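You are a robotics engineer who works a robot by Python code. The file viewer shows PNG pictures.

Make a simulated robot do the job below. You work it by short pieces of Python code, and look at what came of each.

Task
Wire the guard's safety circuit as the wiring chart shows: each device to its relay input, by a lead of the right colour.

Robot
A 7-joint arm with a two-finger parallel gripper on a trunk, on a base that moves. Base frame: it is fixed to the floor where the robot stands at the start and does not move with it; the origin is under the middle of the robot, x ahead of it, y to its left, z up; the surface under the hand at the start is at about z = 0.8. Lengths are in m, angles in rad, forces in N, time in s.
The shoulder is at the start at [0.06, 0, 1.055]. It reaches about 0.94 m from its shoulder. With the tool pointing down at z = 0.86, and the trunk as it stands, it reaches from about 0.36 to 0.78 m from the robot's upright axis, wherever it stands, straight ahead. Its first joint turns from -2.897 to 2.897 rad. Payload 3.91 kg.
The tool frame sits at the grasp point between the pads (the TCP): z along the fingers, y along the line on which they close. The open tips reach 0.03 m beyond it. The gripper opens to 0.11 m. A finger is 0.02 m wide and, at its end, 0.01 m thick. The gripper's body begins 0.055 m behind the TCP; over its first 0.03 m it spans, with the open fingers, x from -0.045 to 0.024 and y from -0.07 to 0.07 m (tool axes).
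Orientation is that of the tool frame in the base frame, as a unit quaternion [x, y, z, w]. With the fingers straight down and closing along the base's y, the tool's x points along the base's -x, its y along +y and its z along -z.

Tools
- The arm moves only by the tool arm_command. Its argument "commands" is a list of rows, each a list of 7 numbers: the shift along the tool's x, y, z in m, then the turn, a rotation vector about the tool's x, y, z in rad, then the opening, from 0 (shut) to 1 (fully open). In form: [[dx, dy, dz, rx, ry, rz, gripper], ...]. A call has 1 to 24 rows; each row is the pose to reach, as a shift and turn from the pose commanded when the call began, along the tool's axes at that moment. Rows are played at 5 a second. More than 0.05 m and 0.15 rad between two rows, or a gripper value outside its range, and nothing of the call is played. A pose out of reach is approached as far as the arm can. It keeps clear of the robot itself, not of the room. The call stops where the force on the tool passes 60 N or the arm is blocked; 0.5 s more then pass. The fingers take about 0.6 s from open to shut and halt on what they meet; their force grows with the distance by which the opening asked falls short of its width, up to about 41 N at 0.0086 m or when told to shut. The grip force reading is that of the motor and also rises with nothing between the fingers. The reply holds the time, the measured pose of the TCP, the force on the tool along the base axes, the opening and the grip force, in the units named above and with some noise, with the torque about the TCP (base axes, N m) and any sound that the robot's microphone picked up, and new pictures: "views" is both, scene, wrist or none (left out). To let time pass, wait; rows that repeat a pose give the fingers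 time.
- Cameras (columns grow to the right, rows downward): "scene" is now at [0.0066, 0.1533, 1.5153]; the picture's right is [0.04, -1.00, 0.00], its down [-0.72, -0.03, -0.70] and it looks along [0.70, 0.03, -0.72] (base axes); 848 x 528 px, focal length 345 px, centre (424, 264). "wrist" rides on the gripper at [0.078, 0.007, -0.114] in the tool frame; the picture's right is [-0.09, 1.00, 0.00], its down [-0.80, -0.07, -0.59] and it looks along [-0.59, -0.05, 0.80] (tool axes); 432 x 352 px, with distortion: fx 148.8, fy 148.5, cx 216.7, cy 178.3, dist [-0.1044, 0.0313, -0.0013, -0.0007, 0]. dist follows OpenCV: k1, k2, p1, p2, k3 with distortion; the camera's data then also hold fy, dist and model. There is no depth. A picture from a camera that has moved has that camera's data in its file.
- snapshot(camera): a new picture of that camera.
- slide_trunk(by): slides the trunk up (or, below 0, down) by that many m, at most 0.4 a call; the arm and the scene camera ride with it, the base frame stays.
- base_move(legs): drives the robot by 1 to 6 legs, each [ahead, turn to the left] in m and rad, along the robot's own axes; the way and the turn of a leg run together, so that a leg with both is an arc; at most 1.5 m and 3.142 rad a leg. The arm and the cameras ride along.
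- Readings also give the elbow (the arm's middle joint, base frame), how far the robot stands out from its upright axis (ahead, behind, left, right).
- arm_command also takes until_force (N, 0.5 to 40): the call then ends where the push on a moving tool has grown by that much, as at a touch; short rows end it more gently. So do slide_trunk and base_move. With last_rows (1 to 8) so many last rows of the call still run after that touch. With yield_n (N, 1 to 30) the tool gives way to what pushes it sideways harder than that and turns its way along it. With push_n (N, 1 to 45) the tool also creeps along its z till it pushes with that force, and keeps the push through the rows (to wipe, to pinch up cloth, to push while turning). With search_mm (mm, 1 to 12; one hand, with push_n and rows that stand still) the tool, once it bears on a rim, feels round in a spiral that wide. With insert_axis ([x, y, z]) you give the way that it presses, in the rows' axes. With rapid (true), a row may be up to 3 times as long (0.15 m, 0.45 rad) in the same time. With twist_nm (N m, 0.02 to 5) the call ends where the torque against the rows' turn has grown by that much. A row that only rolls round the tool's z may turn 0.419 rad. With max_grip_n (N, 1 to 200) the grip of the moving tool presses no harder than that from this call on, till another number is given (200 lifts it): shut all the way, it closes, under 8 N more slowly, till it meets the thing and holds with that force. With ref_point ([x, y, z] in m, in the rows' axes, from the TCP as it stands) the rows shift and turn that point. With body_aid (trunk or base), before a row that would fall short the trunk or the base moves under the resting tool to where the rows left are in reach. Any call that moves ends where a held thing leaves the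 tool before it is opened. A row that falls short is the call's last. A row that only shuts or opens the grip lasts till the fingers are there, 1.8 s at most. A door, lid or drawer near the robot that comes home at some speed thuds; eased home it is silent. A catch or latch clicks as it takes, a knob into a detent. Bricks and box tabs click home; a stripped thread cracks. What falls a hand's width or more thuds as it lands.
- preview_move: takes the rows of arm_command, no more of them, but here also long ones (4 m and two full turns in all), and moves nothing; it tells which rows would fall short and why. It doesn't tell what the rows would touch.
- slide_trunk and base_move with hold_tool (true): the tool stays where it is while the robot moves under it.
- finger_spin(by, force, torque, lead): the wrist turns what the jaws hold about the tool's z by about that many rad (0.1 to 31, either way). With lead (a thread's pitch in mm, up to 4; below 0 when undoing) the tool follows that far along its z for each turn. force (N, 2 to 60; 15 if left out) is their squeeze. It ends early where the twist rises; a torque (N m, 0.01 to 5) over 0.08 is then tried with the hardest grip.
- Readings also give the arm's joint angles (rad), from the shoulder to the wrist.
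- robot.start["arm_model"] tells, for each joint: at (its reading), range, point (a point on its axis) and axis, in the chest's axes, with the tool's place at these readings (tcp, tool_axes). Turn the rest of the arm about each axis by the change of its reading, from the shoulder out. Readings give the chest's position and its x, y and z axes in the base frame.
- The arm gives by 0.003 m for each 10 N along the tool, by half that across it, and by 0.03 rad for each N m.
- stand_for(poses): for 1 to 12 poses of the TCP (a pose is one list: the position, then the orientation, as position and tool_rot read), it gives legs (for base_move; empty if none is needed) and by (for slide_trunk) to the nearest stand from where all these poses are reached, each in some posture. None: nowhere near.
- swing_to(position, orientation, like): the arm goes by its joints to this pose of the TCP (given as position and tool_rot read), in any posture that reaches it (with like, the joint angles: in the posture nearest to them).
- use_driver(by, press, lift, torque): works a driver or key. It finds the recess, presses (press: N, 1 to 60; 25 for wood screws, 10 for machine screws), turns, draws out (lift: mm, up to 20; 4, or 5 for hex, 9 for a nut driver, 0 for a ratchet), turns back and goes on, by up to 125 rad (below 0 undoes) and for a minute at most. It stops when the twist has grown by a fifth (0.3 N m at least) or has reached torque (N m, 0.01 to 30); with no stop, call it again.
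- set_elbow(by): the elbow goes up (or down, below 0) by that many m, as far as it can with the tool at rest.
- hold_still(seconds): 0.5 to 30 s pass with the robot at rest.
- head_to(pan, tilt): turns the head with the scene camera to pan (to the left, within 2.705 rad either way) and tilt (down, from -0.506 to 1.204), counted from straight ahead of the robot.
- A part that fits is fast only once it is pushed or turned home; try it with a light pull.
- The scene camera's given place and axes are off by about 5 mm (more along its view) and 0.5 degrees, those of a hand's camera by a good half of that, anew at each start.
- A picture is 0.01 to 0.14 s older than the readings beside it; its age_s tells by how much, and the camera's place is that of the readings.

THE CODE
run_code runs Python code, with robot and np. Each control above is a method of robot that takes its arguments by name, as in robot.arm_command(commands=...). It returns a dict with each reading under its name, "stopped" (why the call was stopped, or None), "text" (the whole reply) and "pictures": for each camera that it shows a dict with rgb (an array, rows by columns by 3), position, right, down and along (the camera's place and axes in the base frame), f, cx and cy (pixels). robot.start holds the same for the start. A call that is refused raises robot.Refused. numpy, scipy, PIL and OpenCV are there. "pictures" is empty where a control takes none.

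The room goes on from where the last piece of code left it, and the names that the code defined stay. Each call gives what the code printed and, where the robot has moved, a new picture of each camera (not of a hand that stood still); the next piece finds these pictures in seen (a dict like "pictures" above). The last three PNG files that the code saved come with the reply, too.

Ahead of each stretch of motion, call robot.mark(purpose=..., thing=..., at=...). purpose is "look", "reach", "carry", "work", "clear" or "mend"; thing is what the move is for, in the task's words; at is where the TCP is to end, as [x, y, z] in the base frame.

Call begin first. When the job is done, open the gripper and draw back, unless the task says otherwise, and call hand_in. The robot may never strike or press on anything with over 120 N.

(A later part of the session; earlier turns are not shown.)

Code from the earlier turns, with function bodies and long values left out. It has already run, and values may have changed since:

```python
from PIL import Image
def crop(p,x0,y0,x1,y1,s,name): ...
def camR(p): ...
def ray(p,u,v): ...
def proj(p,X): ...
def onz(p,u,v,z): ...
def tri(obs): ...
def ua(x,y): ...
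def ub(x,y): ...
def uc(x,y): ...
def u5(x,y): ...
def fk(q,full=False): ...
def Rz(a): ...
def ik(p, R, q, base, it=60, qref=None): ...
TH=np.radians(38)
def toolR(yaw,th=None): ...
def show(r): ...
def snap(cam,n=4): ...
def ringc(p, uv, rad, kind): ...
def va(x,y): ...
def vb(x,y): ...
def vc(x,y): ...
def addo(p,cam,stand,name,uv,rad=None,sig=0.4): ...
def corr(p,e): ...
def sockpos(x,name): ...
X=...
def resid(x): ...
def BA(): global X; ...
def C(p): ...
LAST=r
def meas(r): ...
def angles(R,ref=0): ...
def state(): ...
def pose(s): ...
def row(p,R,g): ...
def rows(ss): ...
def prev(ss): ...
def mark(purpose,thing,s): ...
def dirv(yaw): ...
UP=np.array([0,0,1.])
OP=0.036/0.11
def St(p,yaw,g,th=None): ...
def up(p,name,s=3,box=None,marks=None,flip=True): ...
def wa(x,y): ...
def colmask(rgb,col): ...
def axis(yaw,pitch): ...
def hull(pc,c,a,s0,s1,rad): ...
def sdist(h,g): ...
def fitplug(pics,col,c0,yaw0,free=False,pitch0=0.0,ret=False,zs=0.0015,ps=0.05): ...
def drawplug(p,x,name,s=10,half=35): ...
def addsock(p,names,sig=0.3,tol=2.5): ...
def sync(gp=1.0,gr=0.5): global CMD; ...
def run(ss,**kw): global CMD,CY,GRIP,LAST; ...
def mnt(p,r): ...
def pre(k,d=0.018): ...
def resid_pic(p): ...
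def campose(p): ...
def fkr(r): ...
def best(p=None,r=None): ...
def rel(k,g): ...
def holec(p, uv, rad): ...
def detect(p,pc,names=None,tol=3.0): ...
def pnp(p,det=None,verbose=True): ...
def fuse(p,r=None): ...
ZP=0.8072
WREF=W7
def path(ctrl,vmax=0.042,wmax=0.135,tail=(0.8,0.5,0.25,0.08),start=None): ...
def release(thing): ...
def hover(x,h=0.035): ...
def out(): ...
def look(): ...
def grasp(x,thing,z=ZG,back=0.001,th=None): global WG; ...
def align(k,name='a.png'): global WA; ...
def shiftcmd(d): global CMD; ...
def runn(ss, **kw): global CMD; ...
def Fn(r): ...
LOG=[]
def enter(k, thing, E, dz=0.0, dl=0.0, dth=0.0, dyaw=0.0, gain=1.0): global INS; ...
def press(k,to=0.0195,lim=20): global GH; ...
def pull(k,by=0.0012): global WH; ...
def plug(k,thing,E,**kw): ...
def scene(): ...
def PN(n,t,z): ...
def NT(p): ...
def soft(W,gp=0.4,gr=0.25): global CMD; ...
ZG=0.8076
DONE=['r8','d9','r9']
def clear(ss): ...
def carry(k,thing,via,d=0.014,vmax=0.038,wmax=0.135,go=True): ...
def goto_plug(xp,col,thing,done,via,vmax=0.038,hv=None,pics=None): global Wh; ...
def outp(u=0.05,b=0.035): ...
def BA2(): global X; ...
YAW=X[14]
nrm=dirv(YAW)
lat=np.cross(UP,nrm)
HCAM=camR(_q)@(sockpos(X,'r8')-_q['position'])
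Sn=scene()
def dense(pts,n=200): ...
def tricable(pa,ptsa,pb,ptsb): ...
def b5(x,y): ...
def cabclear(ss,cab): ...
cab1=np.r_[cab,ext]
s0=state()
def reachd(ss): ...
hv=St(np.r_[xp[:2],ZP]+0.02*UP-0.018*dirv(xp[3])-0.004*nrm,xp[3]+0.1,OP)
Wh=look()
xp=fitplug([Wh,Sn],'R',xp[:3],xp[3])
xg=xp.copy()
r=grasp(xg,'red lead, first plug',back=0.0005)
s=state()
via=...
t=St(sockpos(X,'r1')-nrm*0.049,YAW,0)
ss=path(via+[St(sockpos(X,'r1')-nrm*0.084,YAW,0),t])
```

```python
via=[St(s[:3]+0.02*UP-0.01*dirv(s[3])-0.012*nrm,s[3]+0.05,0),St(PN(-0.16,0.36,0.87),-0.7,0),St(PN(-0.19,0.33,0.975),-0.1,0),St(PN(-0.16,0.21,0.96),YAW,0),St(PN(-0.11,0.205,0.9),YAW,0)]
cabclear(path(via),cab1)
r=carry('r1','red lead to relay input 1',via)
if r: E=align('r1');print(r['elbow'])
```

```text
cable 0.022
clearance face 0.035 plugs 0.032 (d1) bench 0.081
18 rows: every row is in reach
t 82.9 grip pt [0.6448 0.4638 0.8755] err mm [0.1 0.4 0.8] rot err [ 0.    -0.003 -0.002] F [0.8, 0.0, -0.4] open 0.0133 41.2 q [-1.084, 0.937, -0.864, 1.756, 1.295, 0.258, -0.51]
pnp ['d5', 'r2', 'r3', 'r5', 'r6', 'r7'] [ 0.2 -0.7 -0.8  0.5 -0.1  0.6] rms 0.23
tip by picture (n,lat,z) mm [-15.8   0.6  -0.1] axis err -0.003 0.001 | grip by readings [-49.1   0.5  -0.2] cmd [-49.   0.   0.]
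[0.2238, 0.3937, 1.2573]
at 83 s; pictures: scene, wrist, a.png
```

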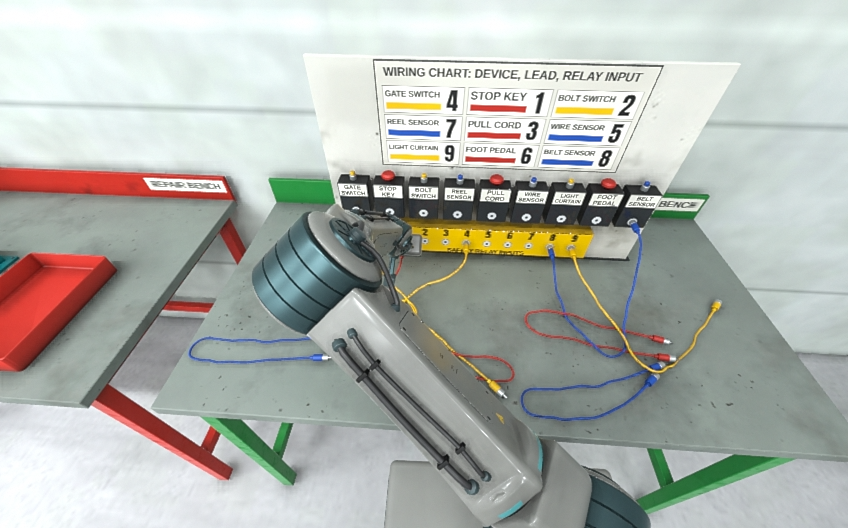

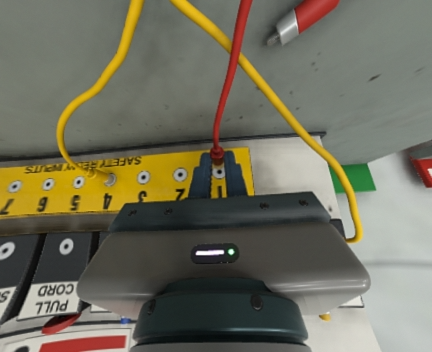

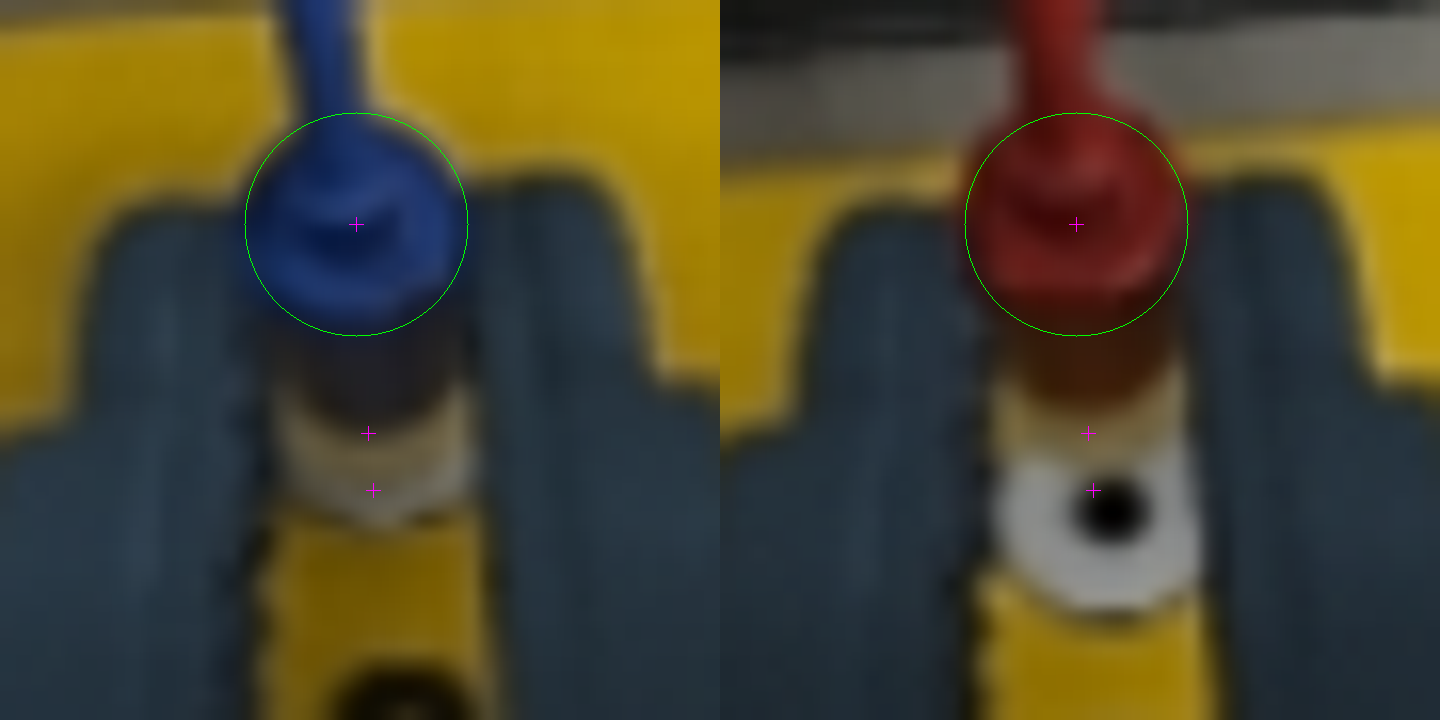

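```python
def enter(k,thing,E,dz=0.0,dl=0.0,dth=0.0,dyaw=0.0,gain=1.0,dn=0.0):
    # E: tip error by picture for the reference grip; dz, dl, dn: how far the tip sits higher / more left / farther ahead in this grip
    global INS
    s=state();c=rel(k,s[:3])/1000
    shiftcmd(gain*(lat*(E[1]-c[1])+UP*(E[2]-c[2]))+0.7*nrm*((WA['g']-s[:3])@nrm))
    off=np.clip(E[0]+dn-(rel(k,WA['g'])[0]/1000+0.035),-0.005,0.005)
    o=sockpos(X,k)-(0.035+off)*nrm-dz*UP-dl*lat;f=lambda d:St(o+nrm*d,YAW+dyaw,0,TH+dth);INS=f
    mark('work',thing,f(0.011));d0=(state()[:3]-o)@nrm
    r=runn([f(d) for d in(d0*0.7,d0*0.4,-0.0025,0.0,0.003,0.006)],until_force=7)
    dep=(best()[0]-o)@nrm;print('depth mm',round(dep*1000,1),'Fn',Fn(r),rel(k,best()[0]));return dep,r
def plug(k,thing,E,**kw):
    global Sn
    dep,r=enter(k,thing,E,**kw)
    if dep<0.0025: print('NOT IN');return False
    ok='snap' in r['text'];ok2,r=press(k)
    if not(ok or ok2): print('NO SNAP');return False
    pull(k);DONE.append(k);Sn=scene();return True
plug('r1','red lead into relay input 1',E,dz=-0.001,dn=-0.001)
```

```text
t 84.7 grip pt [0.6644 0.468  0.8766] err mm [-2.4 -0.   1. ] rot err [-0.001  0.002  0.   ] F [-5.8, -2.2, 0.6] open 0.0133 41.5 q [-1.056, 0.983, -0.89, 1.681, 1.253, 0.316, -0.454]
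depth mm 2.8 Fn -6.1 [-29.5   0.3   1.4]
t 85.8 grip pt [0.6695 0.4679 0.8764] err mm [-10.1  -2.8   1. ] rot err [-0.006  0.022  0.003] F [-22.0, -3.9, 3.4] open 0.0133 40.7 q [-1.042, 1.002, -0.906, 1.644, 1.223, 0.361, -0.421]
  >> ['heard: snap']
home? [-23.5   0.3   1.1] Fn -22.3 True
t 86.7 grip pt [0.6702 0.4687 0.8756] err mm [1.8 0.3 0. ] rot err [0.002 0.002 0.003] F [0.5, 2.7, 0.8] open 0.0133 41.2 q [-1.049, 0.986, -0.89, 1.67, 1.265, 0.319, -0.468]
pull [-23.3   0.4   1.1] Fn 1.0 socket in camera - ref mm [-0.1 -0.8  1.1]
at 87 s; pictures: scene, wrist
```

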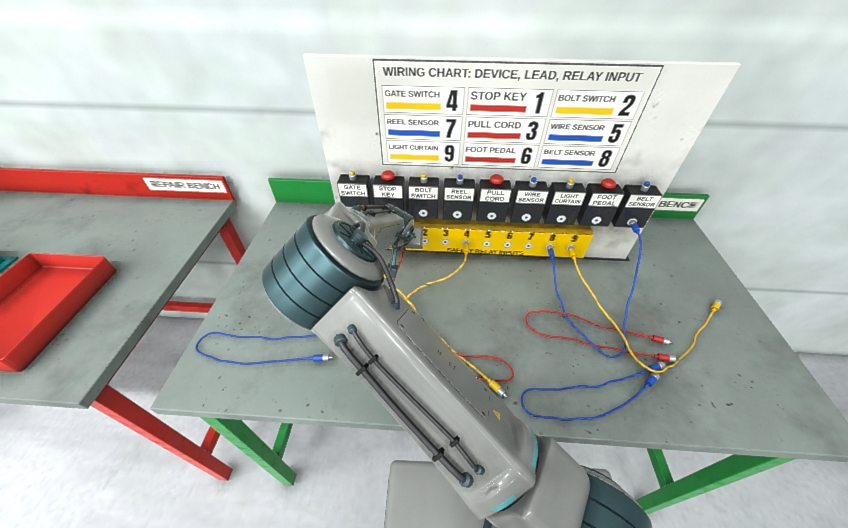

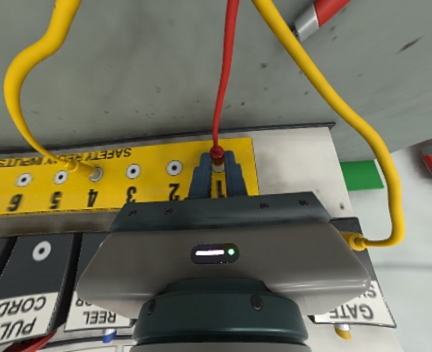

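```python
s=state();s[:3]-=0.0013*nrm;r=runn([s]);w=look();print(Fn(r),rel('r1',w['g']))
def pull(k,by=0.002):
    f=INS;d0=(state()[:3]-f(0)[:3])@nrm;dh=(GH-f(0)[:3])@nrm
    r=runn([f(0.45*d0+0.55*dh),f(dh),f(dh-by)]);global WH
    WH=look();q=pnp(WH,verbose=False);h=camR(q)@(sockpos(X,k)-q['position'])
    print('pull',rel(k,WH['g']),'Fn',Fn(r),'socket in camera - ref mm',np.round((h-HCAM)*1000,1));LOG.append((k,WH,WH['g'],r['contact_force'],state()));return r
def guess(S,rear,front,z=ZP):
    A=onz(C(S),*rear,z);B=onz(C(S),*front,z);d=B-A;return np.r_[A+d/np.linalg.norm(d)*0.011,np.arctan2(d[1],d[0])]
g=guess(Sn,(492.5,382),(506,396));xp=fitplug([Sn],'Y',g[:3],g[3]);drawplug(Sn,xp,'a.png',14,25);print(NT(xp))
hv=hover(xp);s0=state();s0[5]=OP
ss=path([outp(0.06,0.04),St(PN(-0.2,0.12,0.99),-0.7,OP),St(hv[:3]+0.05*UP-0.02*dirv(hv[3]),hv[3],OP),hv],start=s0)
reachd(ss);clear(ss[2:]);prev(ss)
```

```text
t 87.1 grip pt [0.6701 0.4687 0.8755] err mm [ 2.9  0.6 -0.2] rot err [ 0.002 -0.004  0.001] F [5.6, 4.3, -0.6] open 0.0133 41.3 q [-1.049, 0.984, -0.887, 1.674, 1.271, 0.309, -0.473]
6.4 [-22.9   0.    0.7]
plug [0.3803 0.1771 0.8072] yaw -2.079 pitch -0.000 rms 0.55
[-0.366 -0.003]
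wrist dist 0.406..0.534
clearance face 0.073 plugs 0.059 (r1) bench 0.081
21 rows: every row is in reach
at 87 s; pictures: scene, wrist, a.png
```

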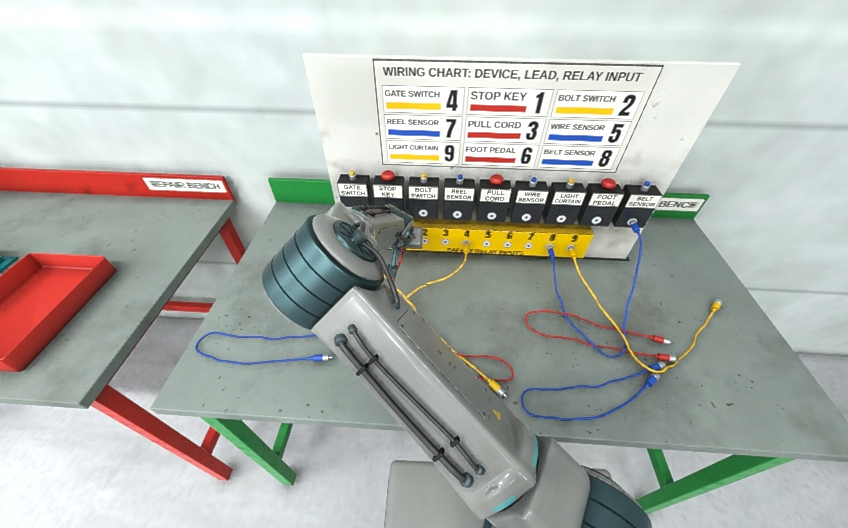

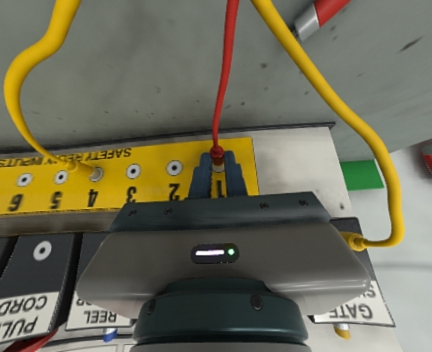

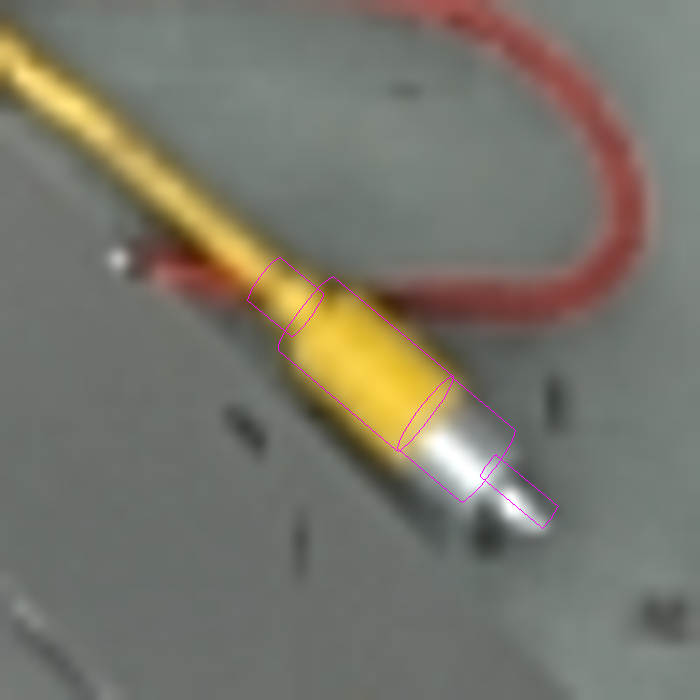

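```python
g=guess(Sn,b5(953,757),b5(1033,845));print(g,NT(g));xp=g
OPN=0.032/0.11
hv=hover(xp);hv[5]=OPN
xp=goto_plug(xp,'Y','third yellow lead, first plug','red lead in relay input 1',[outp(0.06,0.04),St(PN(-0.2,0.12,0.99),-0.7,OP)],vmax=0.042,hv=hv,pics=[])
Sn=scene()
```

```text
[ 0.3523  0.1935  0.8072 -2.2133] [-0.39   0.019]
clearance face 0.073 plugs 0.058 (r1) bench 0.081
clearance face 0.228 plugs 0.179 (r4) bench 0.047
22 rows: every row is in reach
t 88.5 grip pt [0.6688 0.4697 0.8756] err mm [ 1.6  1.6 -0.1] rot err [-0.    -0.004  0.   ] F [-0.3, -0.3, 0.5] open 0.0361 0.0 q [-1.051, 0.986, -0.888, 1.674, 1.269, 0.307, -0.468]
  >> ['mean force: [-0.18, -1.12, -0.17]']
t 93.5 grip pt [0.3632 0.2043 0.8432] err mm [ 2.4 -0.4  1. ] rot err [-0.    -0.005  0.001] F [0.8, 0.0, 0.0] open 0.0321 0.0 q [-1.391, 1.545, -1.494, 2.197, 0.934, 1.548, 1.672]
[ 0.0023 -0.0008  0.0002]
plug [0.3547 0.1965 0.8072] yaw -2.207 pitch 0.000 rms 0.34
at 94 s; pictures: scene, wrist, a.png
```

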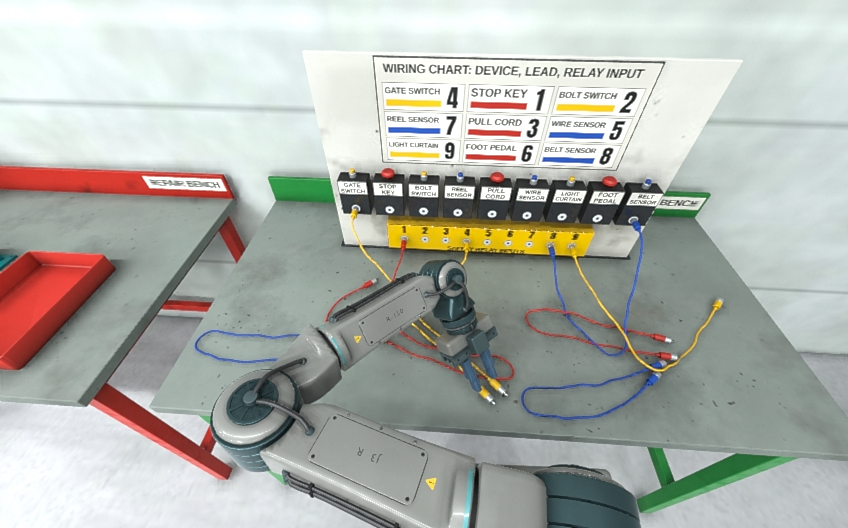

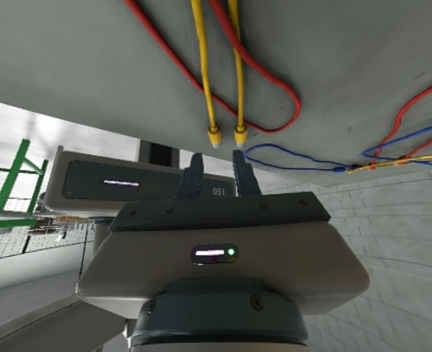

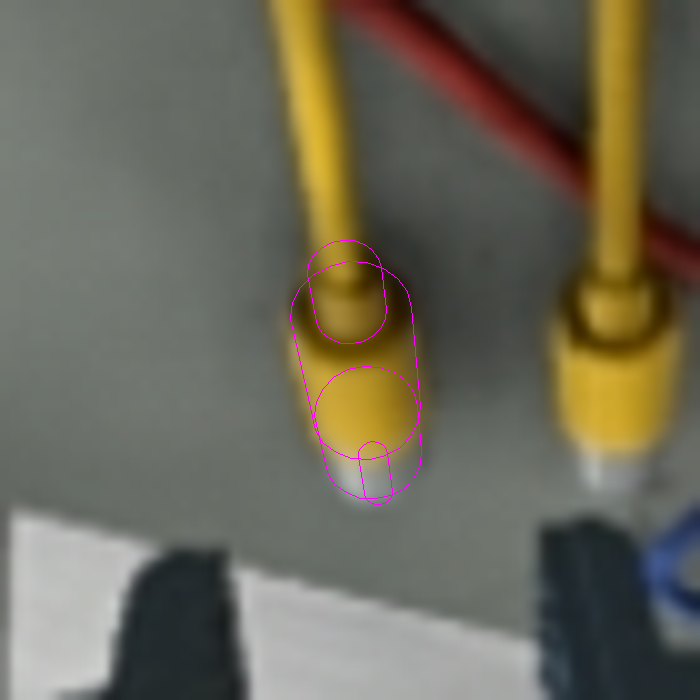

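```python
def grasp(x,thing,z=None,back=0.0005,th=None,op=0.031,side=0.0):
    global WG
    P=np.r_[x[:2],ZG if z is None else z]-back*dirv(x[3])+side*dirv(x[3]+np.pi/2);t=St(P,x[3],op/0.11,th);mark('reach',thing,t)
    ss=path([St(P+0.014*UP,x[3],op/0.11,th),t],vmax=0.02,tail=(0.5,0.25,0.06))
    for q in ss: q[5]=op/0.11
    c=t.copy();c[5]=0
    r=run(ss+[c]);WG=look();print('grasp at',WG['g'],'vs',P,'elbow',r['elbow']);return r
print(LAST['chest position'],LAST['elbow'])
xp[:2]=0.55*xp[:2]+0.45*g[:2]
soft(Wh);r=grasp(xp,'third yellow lead, first plug',op=0.026,side=-0.001);soft(WG,0.6)
if 0.012<r['opening']<0.015:
    s=state();r=carry('r2','yellow lead to relay input 2',[St(s[:3]+0.07*UP,s[3],0),St(PN(-0.3,0.04,0.97),-1.1,0),St(PN(-0.17,0.14,0.95),YAW,0)],vmax=0.042)
    if r: E=align('r2');print(r['elbow'])
```

```text
[0.0542, 0.077, 1.0477] [0.1323, 0.4741, 1.0562]
t 95.2 grip pt [0.3533 0.1967 0.8081] err mm [0.2 0.6 0.4] rot err [-0.001  0.003  0.002] F [0.4, -0.1, 0.1] open 0.0132 41.1 q [-1.403, 1.58, -1.412, 2.227, 1.009, 1.496, 1.674]
grasp at [0.3525 0.1967 0.8079] vs [0.3531 0.1961 0.8076] elbow [0.1284, 0.4753, 1.0406]
clearance face 0.035 plugs 0.019 (r1) bench 0.104
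24 rows: every row is in reach
t 100.7 grip pt [0.6564 0.4073 0.8766] err mm [ 0.4 -1.4  2. ] rot err [0.003 0.002 0.001] F [-0.2, -0.8, -0.7] open 0.0133 40.8 q [-0.757, 0.731, -0.496, 1.855, 1.042, 0.03, -0.531]
pnp ['d6', 'r3', 'r5', 'r6', 'r7'] [ 0.  -1.1 -0.4  0.8 -0.3  0.3] rms 0.12
tip by picture (n,lat,z) mm [-15.5  -1.9  -0.3] axis err -0.001 -0.002 | grip by readings [-49.   -1.8   0.2] cmd [-49.  -0.   0.]
[0.285, 0.3108, 1.3104]
at 101 s; pictures: scene, wrist, a.png
```

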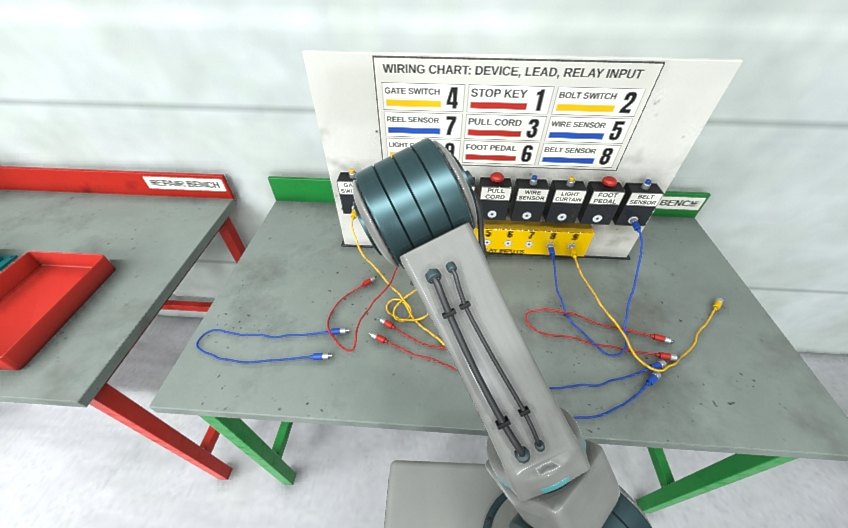

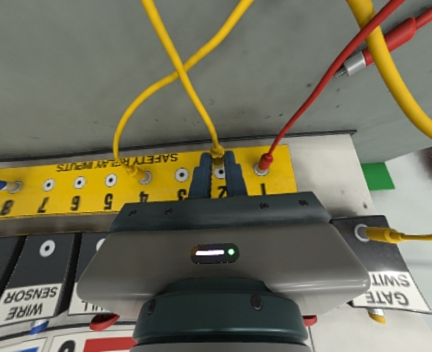

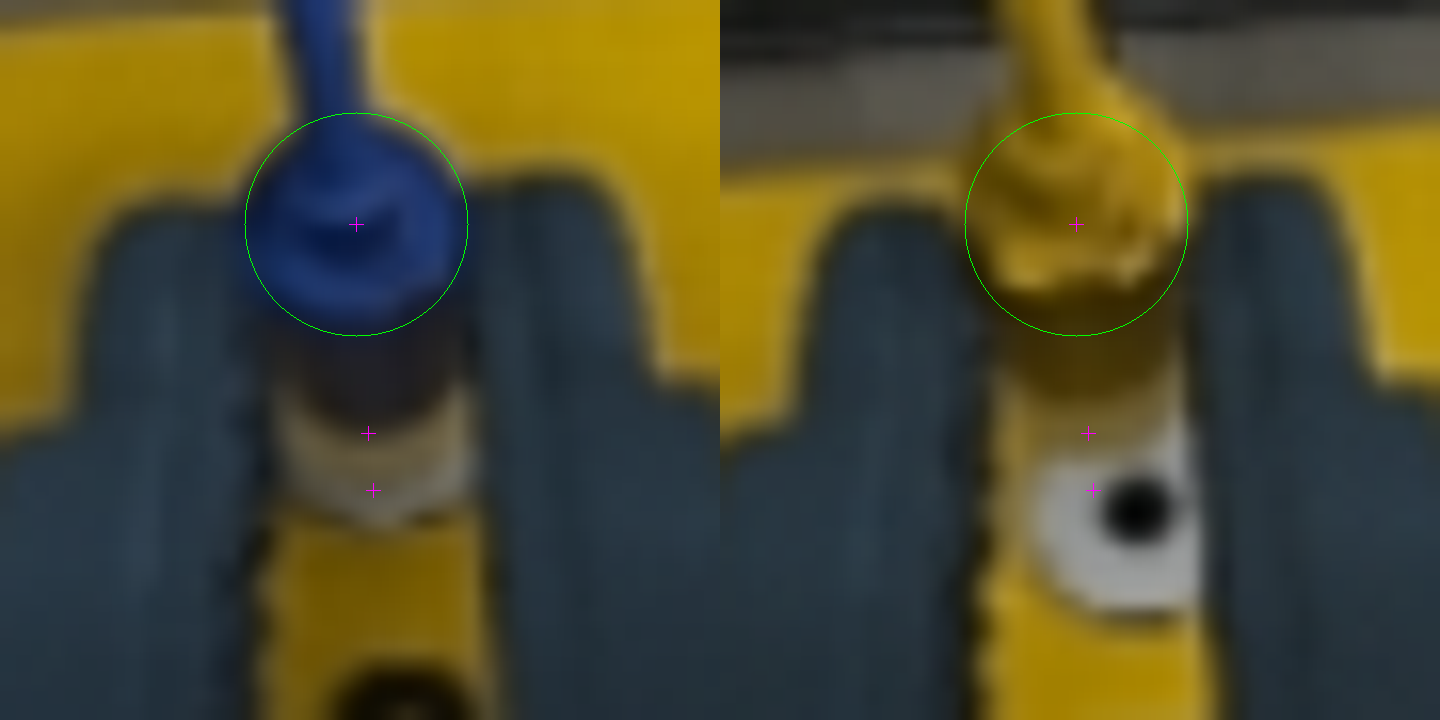

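```python
plug('r2','yellow lead into relay input 2',E,dz=-0.001,dn=-0.003,gain=0.9)
crop(Sn,290,240,560,430,5,'b.png')
```

```text
t 102.4 grip pt [0.6794 0.4138 0.8756] err mm [-0.6  0.2  0. ] rot err [-0.001  0.002  0.   ] F [-3.5, -1.7, 0.1] open 0.0131 41.1 q [-0.792, 0.798, -0.585, 1.768, 1.035, 0.119, -0.487]
depth mm 4.1 Fn -3.8 [-26.4   0.    0.3]
t 103.5 grip pt [0.686  0.4142 0.8762] err mm [-6.8 -2.1  0.8] rot err [-0.002  0.016 -0.002] F [-15.1, -7.1, 1.3] open 0.0131 41.1 q [-0.805, 0.827, -0.625, 1.73, 1.023, 0.169, -0.456]
  >> ['heard: snap']
home? [-19.2   0.1   0.9] Fn -16.2 True
t 104.3 grip pt [0.6845 0.4152 0.8749] err mm [ 1.3  0.8 -0.7] rot err [ 0.003 -0.     0.002] F [6.7, 0.9, -0.8] open 0.0131 41.8 q [-0.778, 0.803, -0.574, 1.752, 1.03, 0.113, -0.485]
pull [-19.5   0.4  -0.5] Fn 6.7 socket in camera - ref mm [-0.5 -1.2 -2.7]
at 104 s; pictures: scene, wrist, b.png
```

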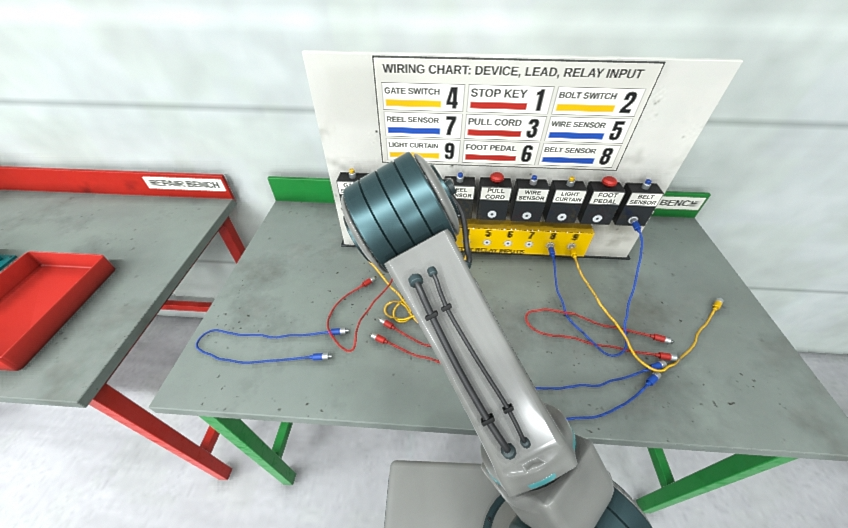

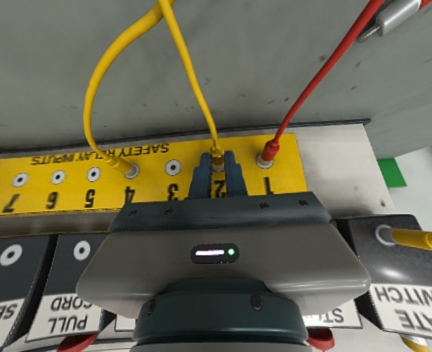

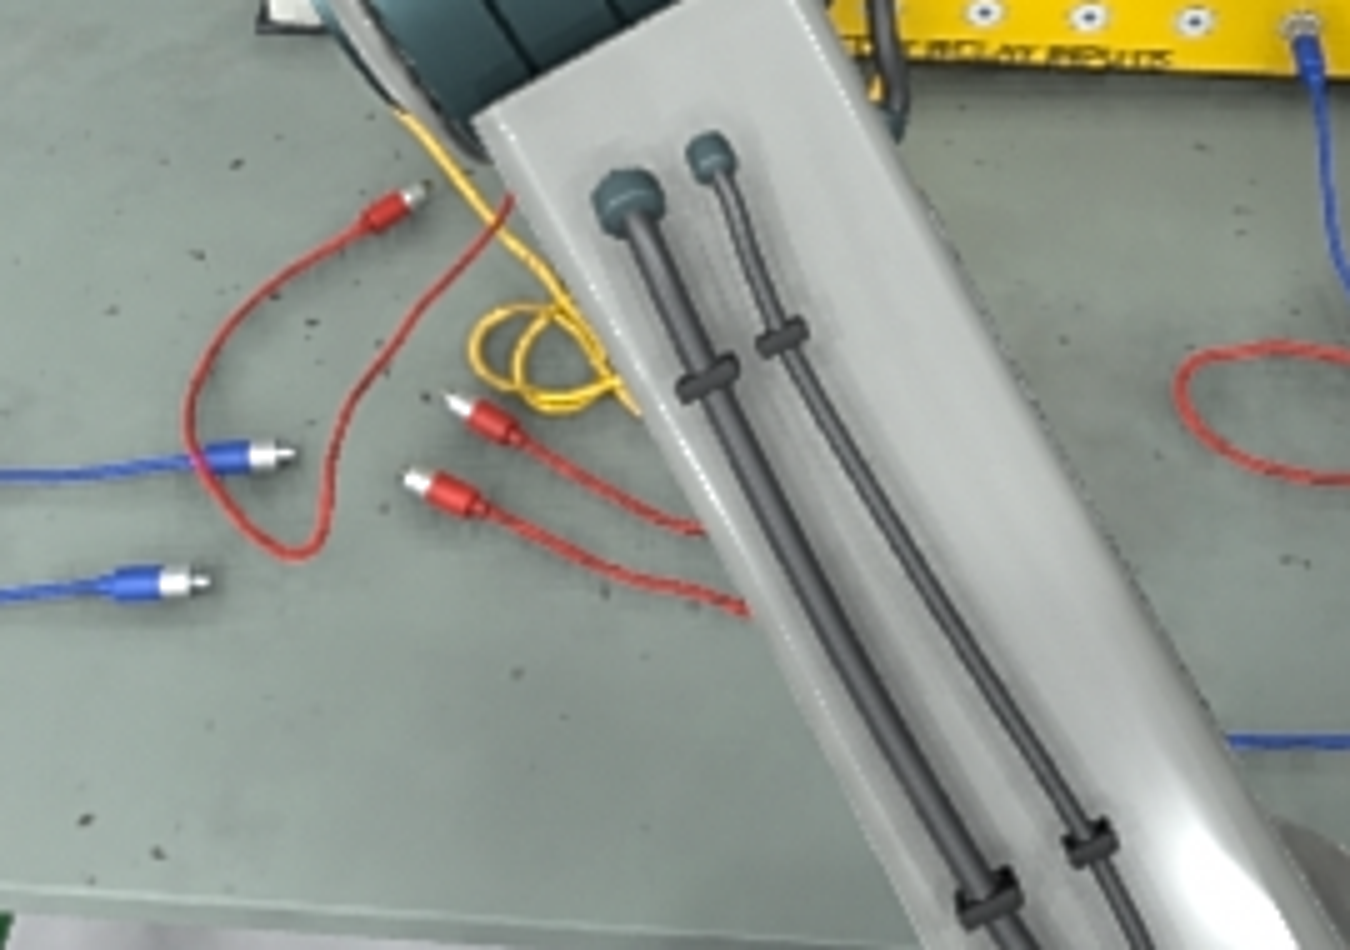

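```python
g=guess(Sn,b5(510,432),b5(448,398));xp=fitplug([Sn],'R',g[:3],g[3]);print(NT(xp))
xp=goto_plug(xp,'R','second red lead, first plug','yellow lead in relay input 2',[outp(0.06,0.04),St(PN(-0.2,0.2,0.97),0.7,OP)],vmax=0.04)
print(LAST['elbow'])
```

```text
plug [0.4606 0.44   0.8072] yaw 1.244 pitch 0.000 rms 0.31
[-0.234  0.238]
clearance face 0.073 plugs 0.060 (r2) bench 0.081
clearance face 0.178 plugs 0.122 (r2) bench 0.047
13 rows: every row is in reach
t 105.7 grip pt [0.684  0.4155 0.8756] err mm [ 0.7  1.1 -0.1] rot err [ 0.003 -0.004  0.001] F [-0.9, 0.2, 0.0] open 0.0362 0.0 q [-0.777, 0.803, -0.572, 1.754, 1.028, 0.112, -0.485]
  >> ['mean force: [0.37, -0.58, -0.21]']
t 108.8 grip pt [0.4537 0.4277 0.8417] err mm [-2.3  1.  -0.5] rot err [-0.     0.004  0.001] F [0.3, 0.3, -0.2] open 0.0362 0.1 q [0.279, 0.707, 0.757, 2.316, 0.042, -0.23, -0.829]
[-0.0015  0.0007 -0.0015]
plug [0.4608 0.4395 0.8072] yaw 1.247 pitch 0.000 rms 0.31
[0.381, 0.102, 1.3221]
at 109 s; pictures: scene, wrist, a.png
```

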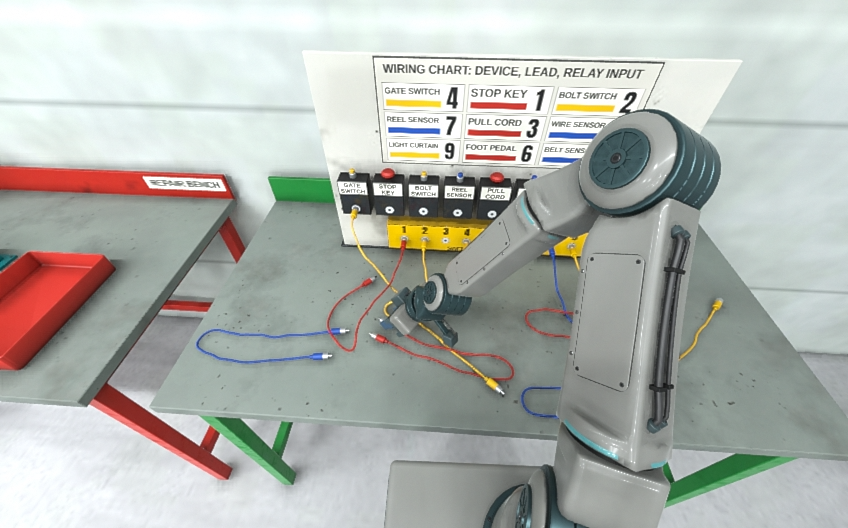

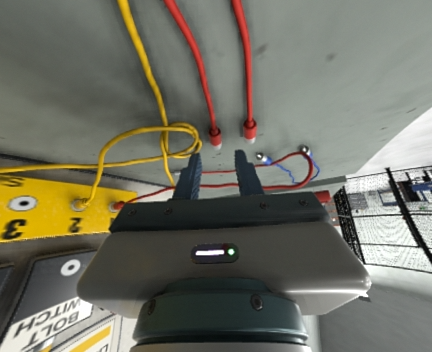

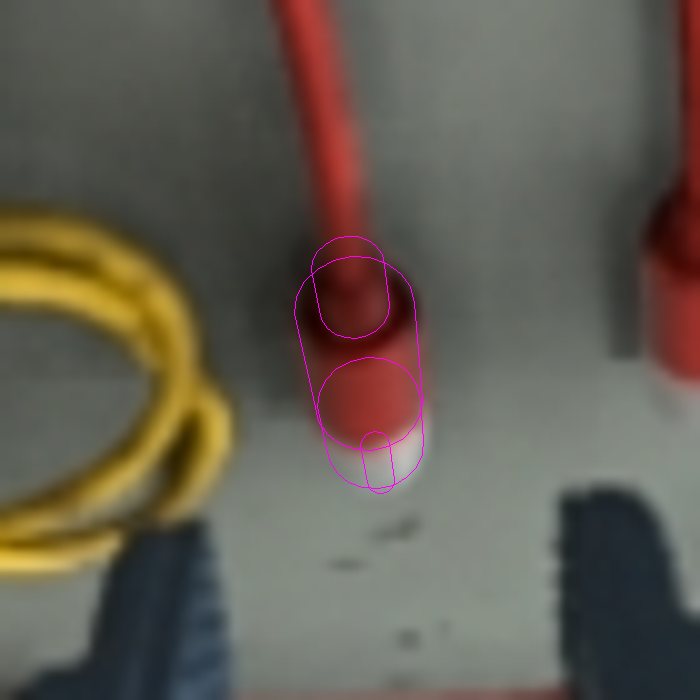

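```python
def grasp(x,thing,z=None,back=0.0005,th=None,op=0.031,side=0.0):
    global WG
    P0=np.r_[x[:2],ZG if z is None else z]-back*dirv(x[3]);P=P0+side*dirv(x[3]+np.pi/2);t=St(P,x[3],op/0.11,th);mark('reach',thing,St(P0,x[3],0,th))
    ss=path([St(P+0.016*UP,x[3],op/0.11,th),t],vmax=0.02,tail=(0.5,0.25,0.06))
    for q in ss: q[5]=op/0.11
    if abs(side)>0.002: ss.append(St(P0,x[3],0.018/0.11,th))
    c=ss[-1].copy();c[5]=0
    r=run(ss+[c]);WG=look();print('grasp at',WG['g'],'vs',P0,'elbow',r['elbow']);return r
soft(Wh);r=grasp(xp,'second red lead, first plug',op=0.026,side=0.004,back=0.001);soft(WG,0.6)
up(WG,'b.png',10,(150,110,280,200))
if 0.012<r['opening']<0.015 and r['contact_force'][2]<4 and WG['g'][2]<0.8092:
    s=state();r=carry('r3','red lead to relay input 3',[St(s[:3]+0.07*UP-0.01*nrm,s[3],0),St(PN(-0.2,0.15,0.95),0.6,0),St(PN(-0.13,0.112,0.92),YAW,0)],vmax=0.038)
    if r: E=align('r3');print(r['elbow'])
```

```text
t 110.8 grip pt [0.4614 0.4391 0.8099] err mm [0.7 0.4 2.2] rot err [ 0.004 -0.004 -0.002] F [-0.3, -1.0, 1.8] open 0.0131 40.8 q [0.223, 0.81, 0.709, 2.276, 0.066, -0.302, -0.899]
grasp at [0.4604 0.4385 0.8089] vs [0.4605 0.4386 0.8076] elbow [0.4069, 0.1193, 1.2905]
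clearance face 0.035 plugs 0.019 (r2) bench 0.101
15 rows: every row is in reach
t 114.3 grip pt [0.6673 0.3543 0.8746] err mm [-0.   0.5  0. ] rot err [-0.002  0.004 -0.002] F [-0.7, 0.5, 0.4] open 0.0131 41.4 q [-0.353, 0.641, -0.093, 1.922, 1.234, -0.152, -0.953]
pnp ['d6', 'd7', 'r5', 'r6', 'r7'] [ 0.1  0.2 -0.2 -0.2  0.4  0.8] rms 0.24
tip by picture (n,lat,z) mm [-14.6   0.   -0.3] axis err -0.002 -0.003 | grip by readings [-48.8   0.   -1.1] cmd [-49.  -0.   0.]
[0.3292, 0.2274, 1.3312]
at 114 s; pictures: scene, wrist, b.png, a.png
```

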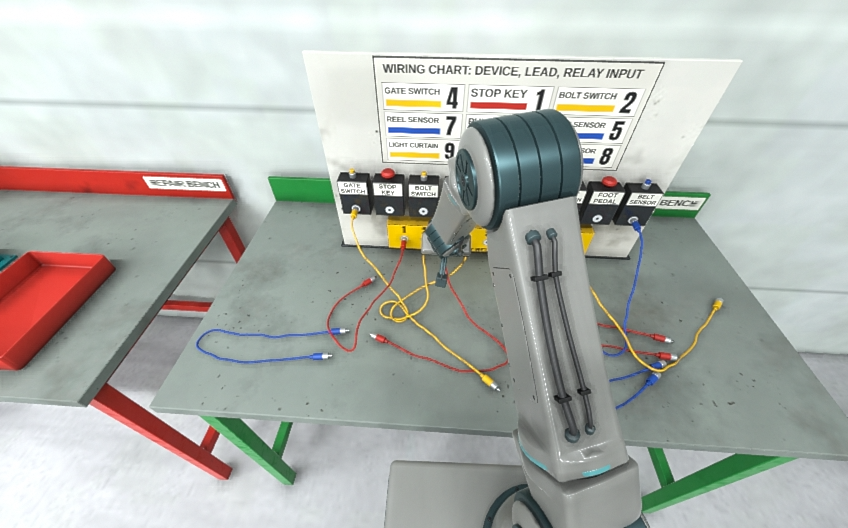

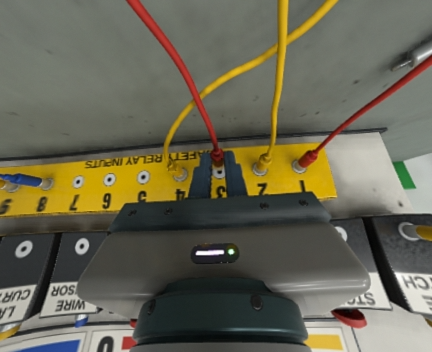

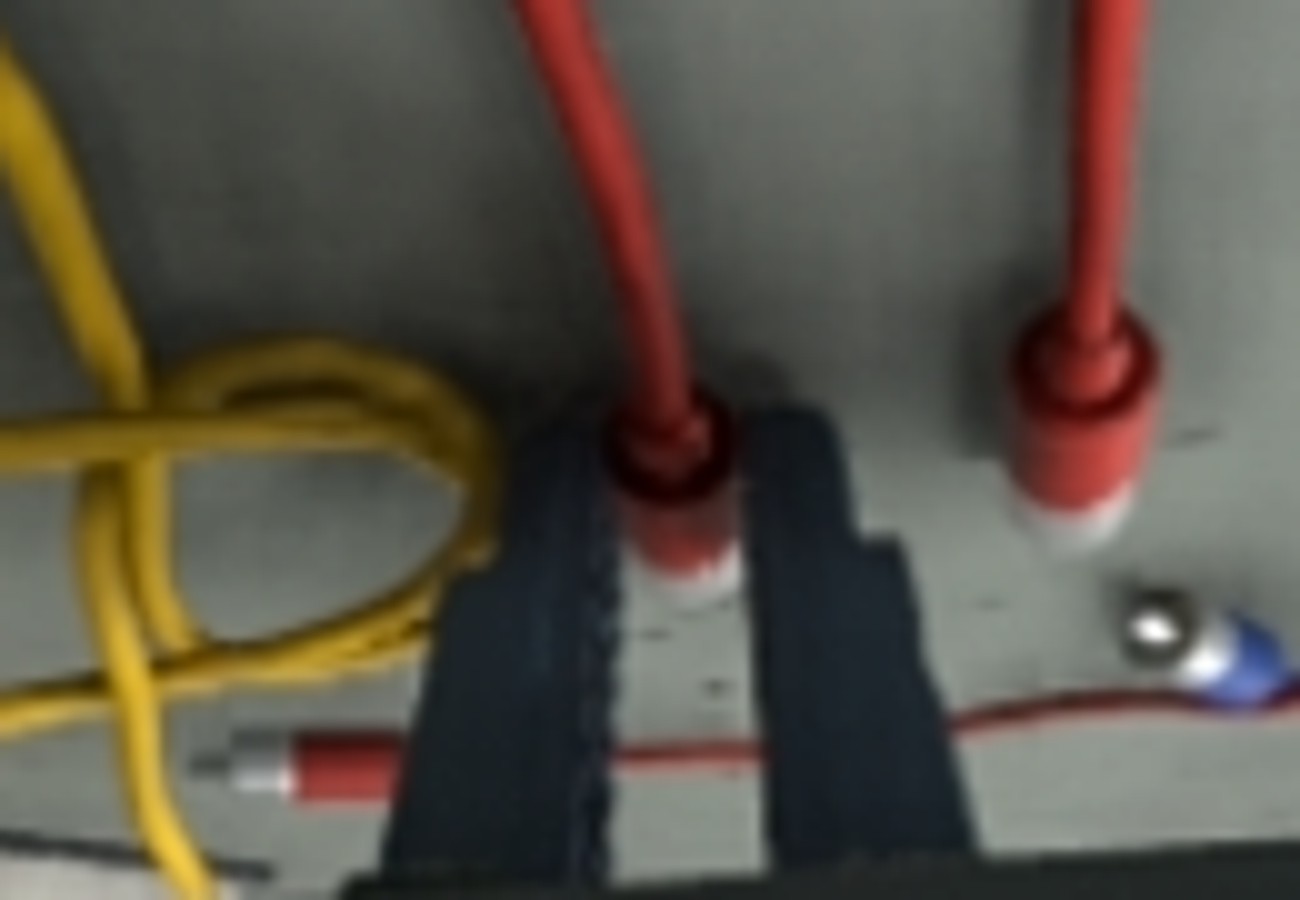

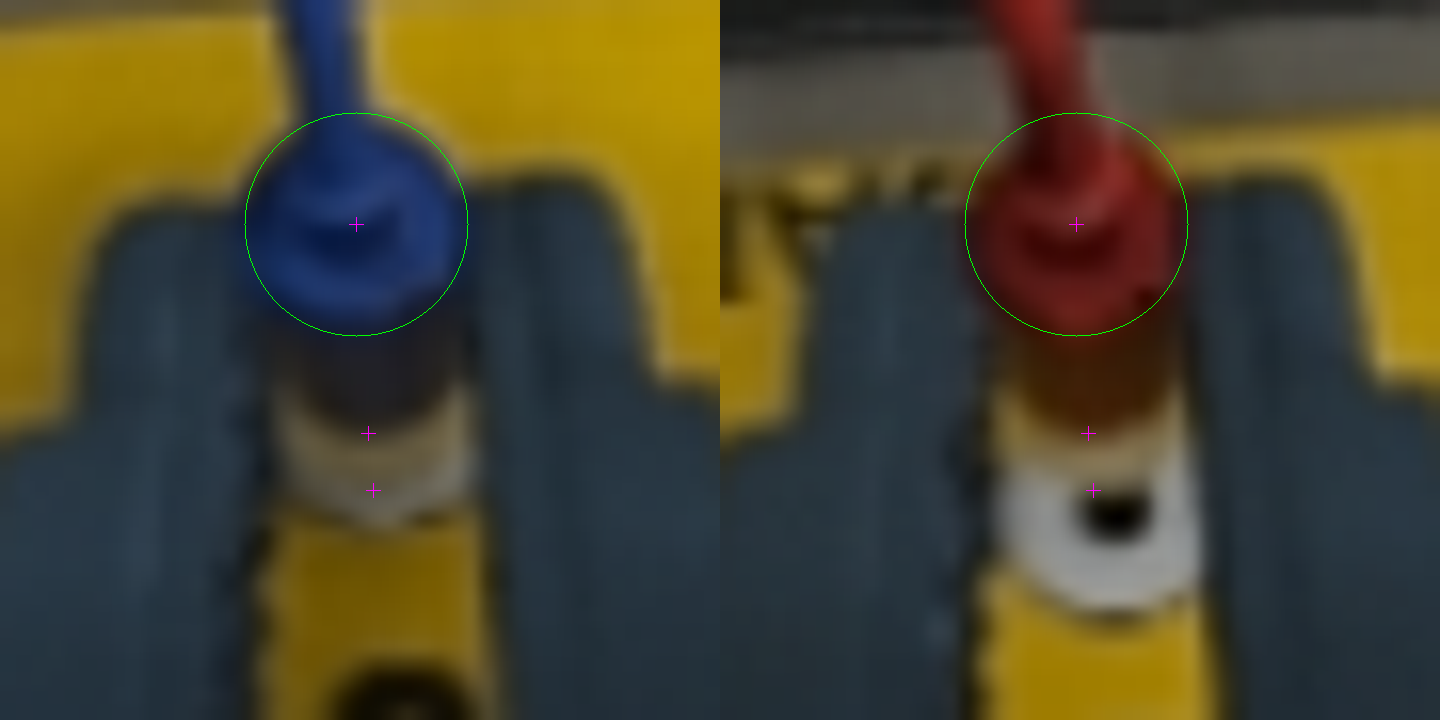

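```python
plug('r3','red lead into relay input 3',E,dz=-0.0001,dn=0.0005)
crop(Sn,290,240,560,430,5,'b.png')
```

```text
t 116.3 grip pt [0.6833 0.3578 0.8757] err mm [-4.  -0.1  1. ] rot err [-0.002  0.002 -0.002] F [-0.9, -0.8, -0.2] open 0.0131 40.6 q [-0.443, 0.675, -0.225, 1.862, 1.363, -0.07, -1.045]
  >> ["stopped in row 6: the force on the tool changed by as much as was asked; the commanded pose now lies on the row's line, as far along as the tool got"]
depth mm 2.7 Fn -1.0 [-32.    0.1   1. ]
t 118.1 grip pt [0.6893 0.3596 0.8736] err mm [-10.9  -1.   -1. ] rot err [-0.005  0.012 -0.003] F [-4.0, -1.2, 3.2] open 0.0131 40.7 q [-0.567, 0.717, -0.4, 1.833, 1.278, 0.038, -0.895]
  >> ['heard: snap', "stopped in row 4: the force on the tool changed by as much as was asked; the commanded pose now lies on the row's line, as far along as the tool got"]
home? [-26.    0.3  -0.8] Fn -4.2 True
t 119.2 grip pt [0.6893 0.3596 0.8733] err mm [ 1.4  1.5 -1.4] rot err [-0.002  0.002 -0.002] F [1.9, 1.7, 1.1] open 0.0131 41.4 q [-0.494, 0.698, -0.298, 1.843, 1.279, -0.024, -0.935]
pull [-26.1   0.9  -0.9] Fn 2.2 socket in camera - ref mm [0.2 1.4 3.4]
at 119 s; pictures: scene, wrist, b.png
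```

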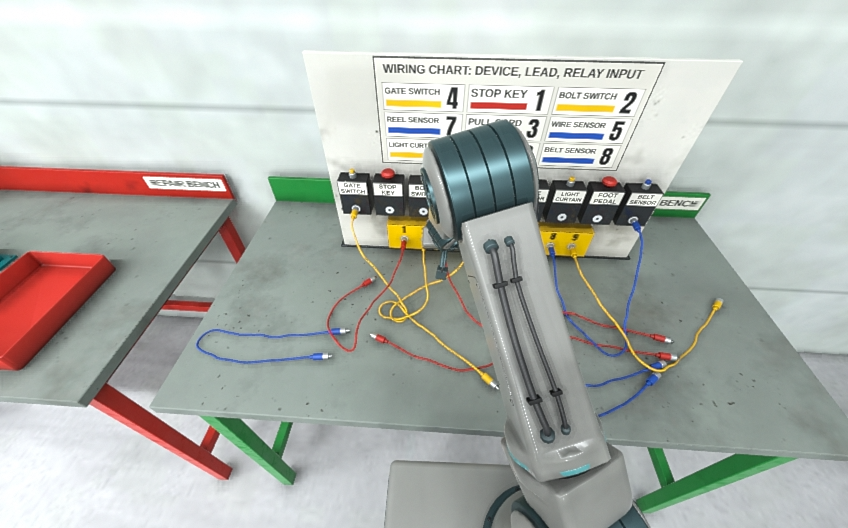

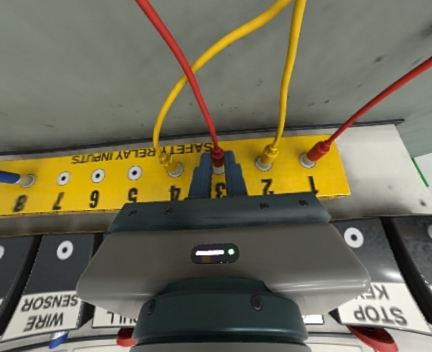

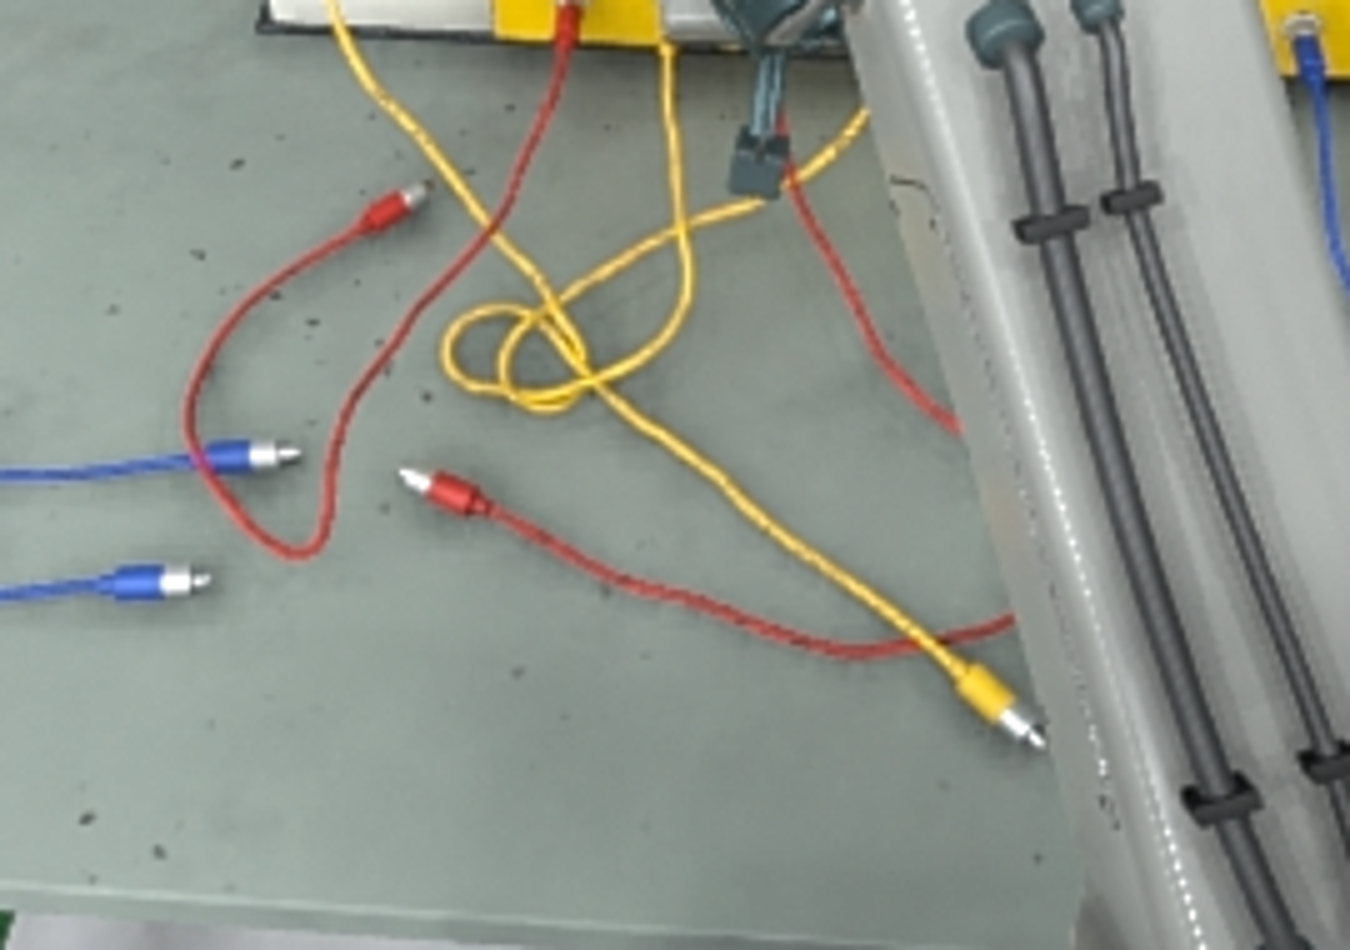

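```python
ims=[np.array(Image.fromarray(p['rgb']).crop((200,143,236,183)).resize((468,520),Image.BICUBIC)) for p in(WREF,WA,WH)]
Image.fromarray(np.hstack(ims)).save('a.png');up(WH,'b.png',8,(150,120,340,200))
```

```text
at 119 s; pictures: a.png, b.png
```

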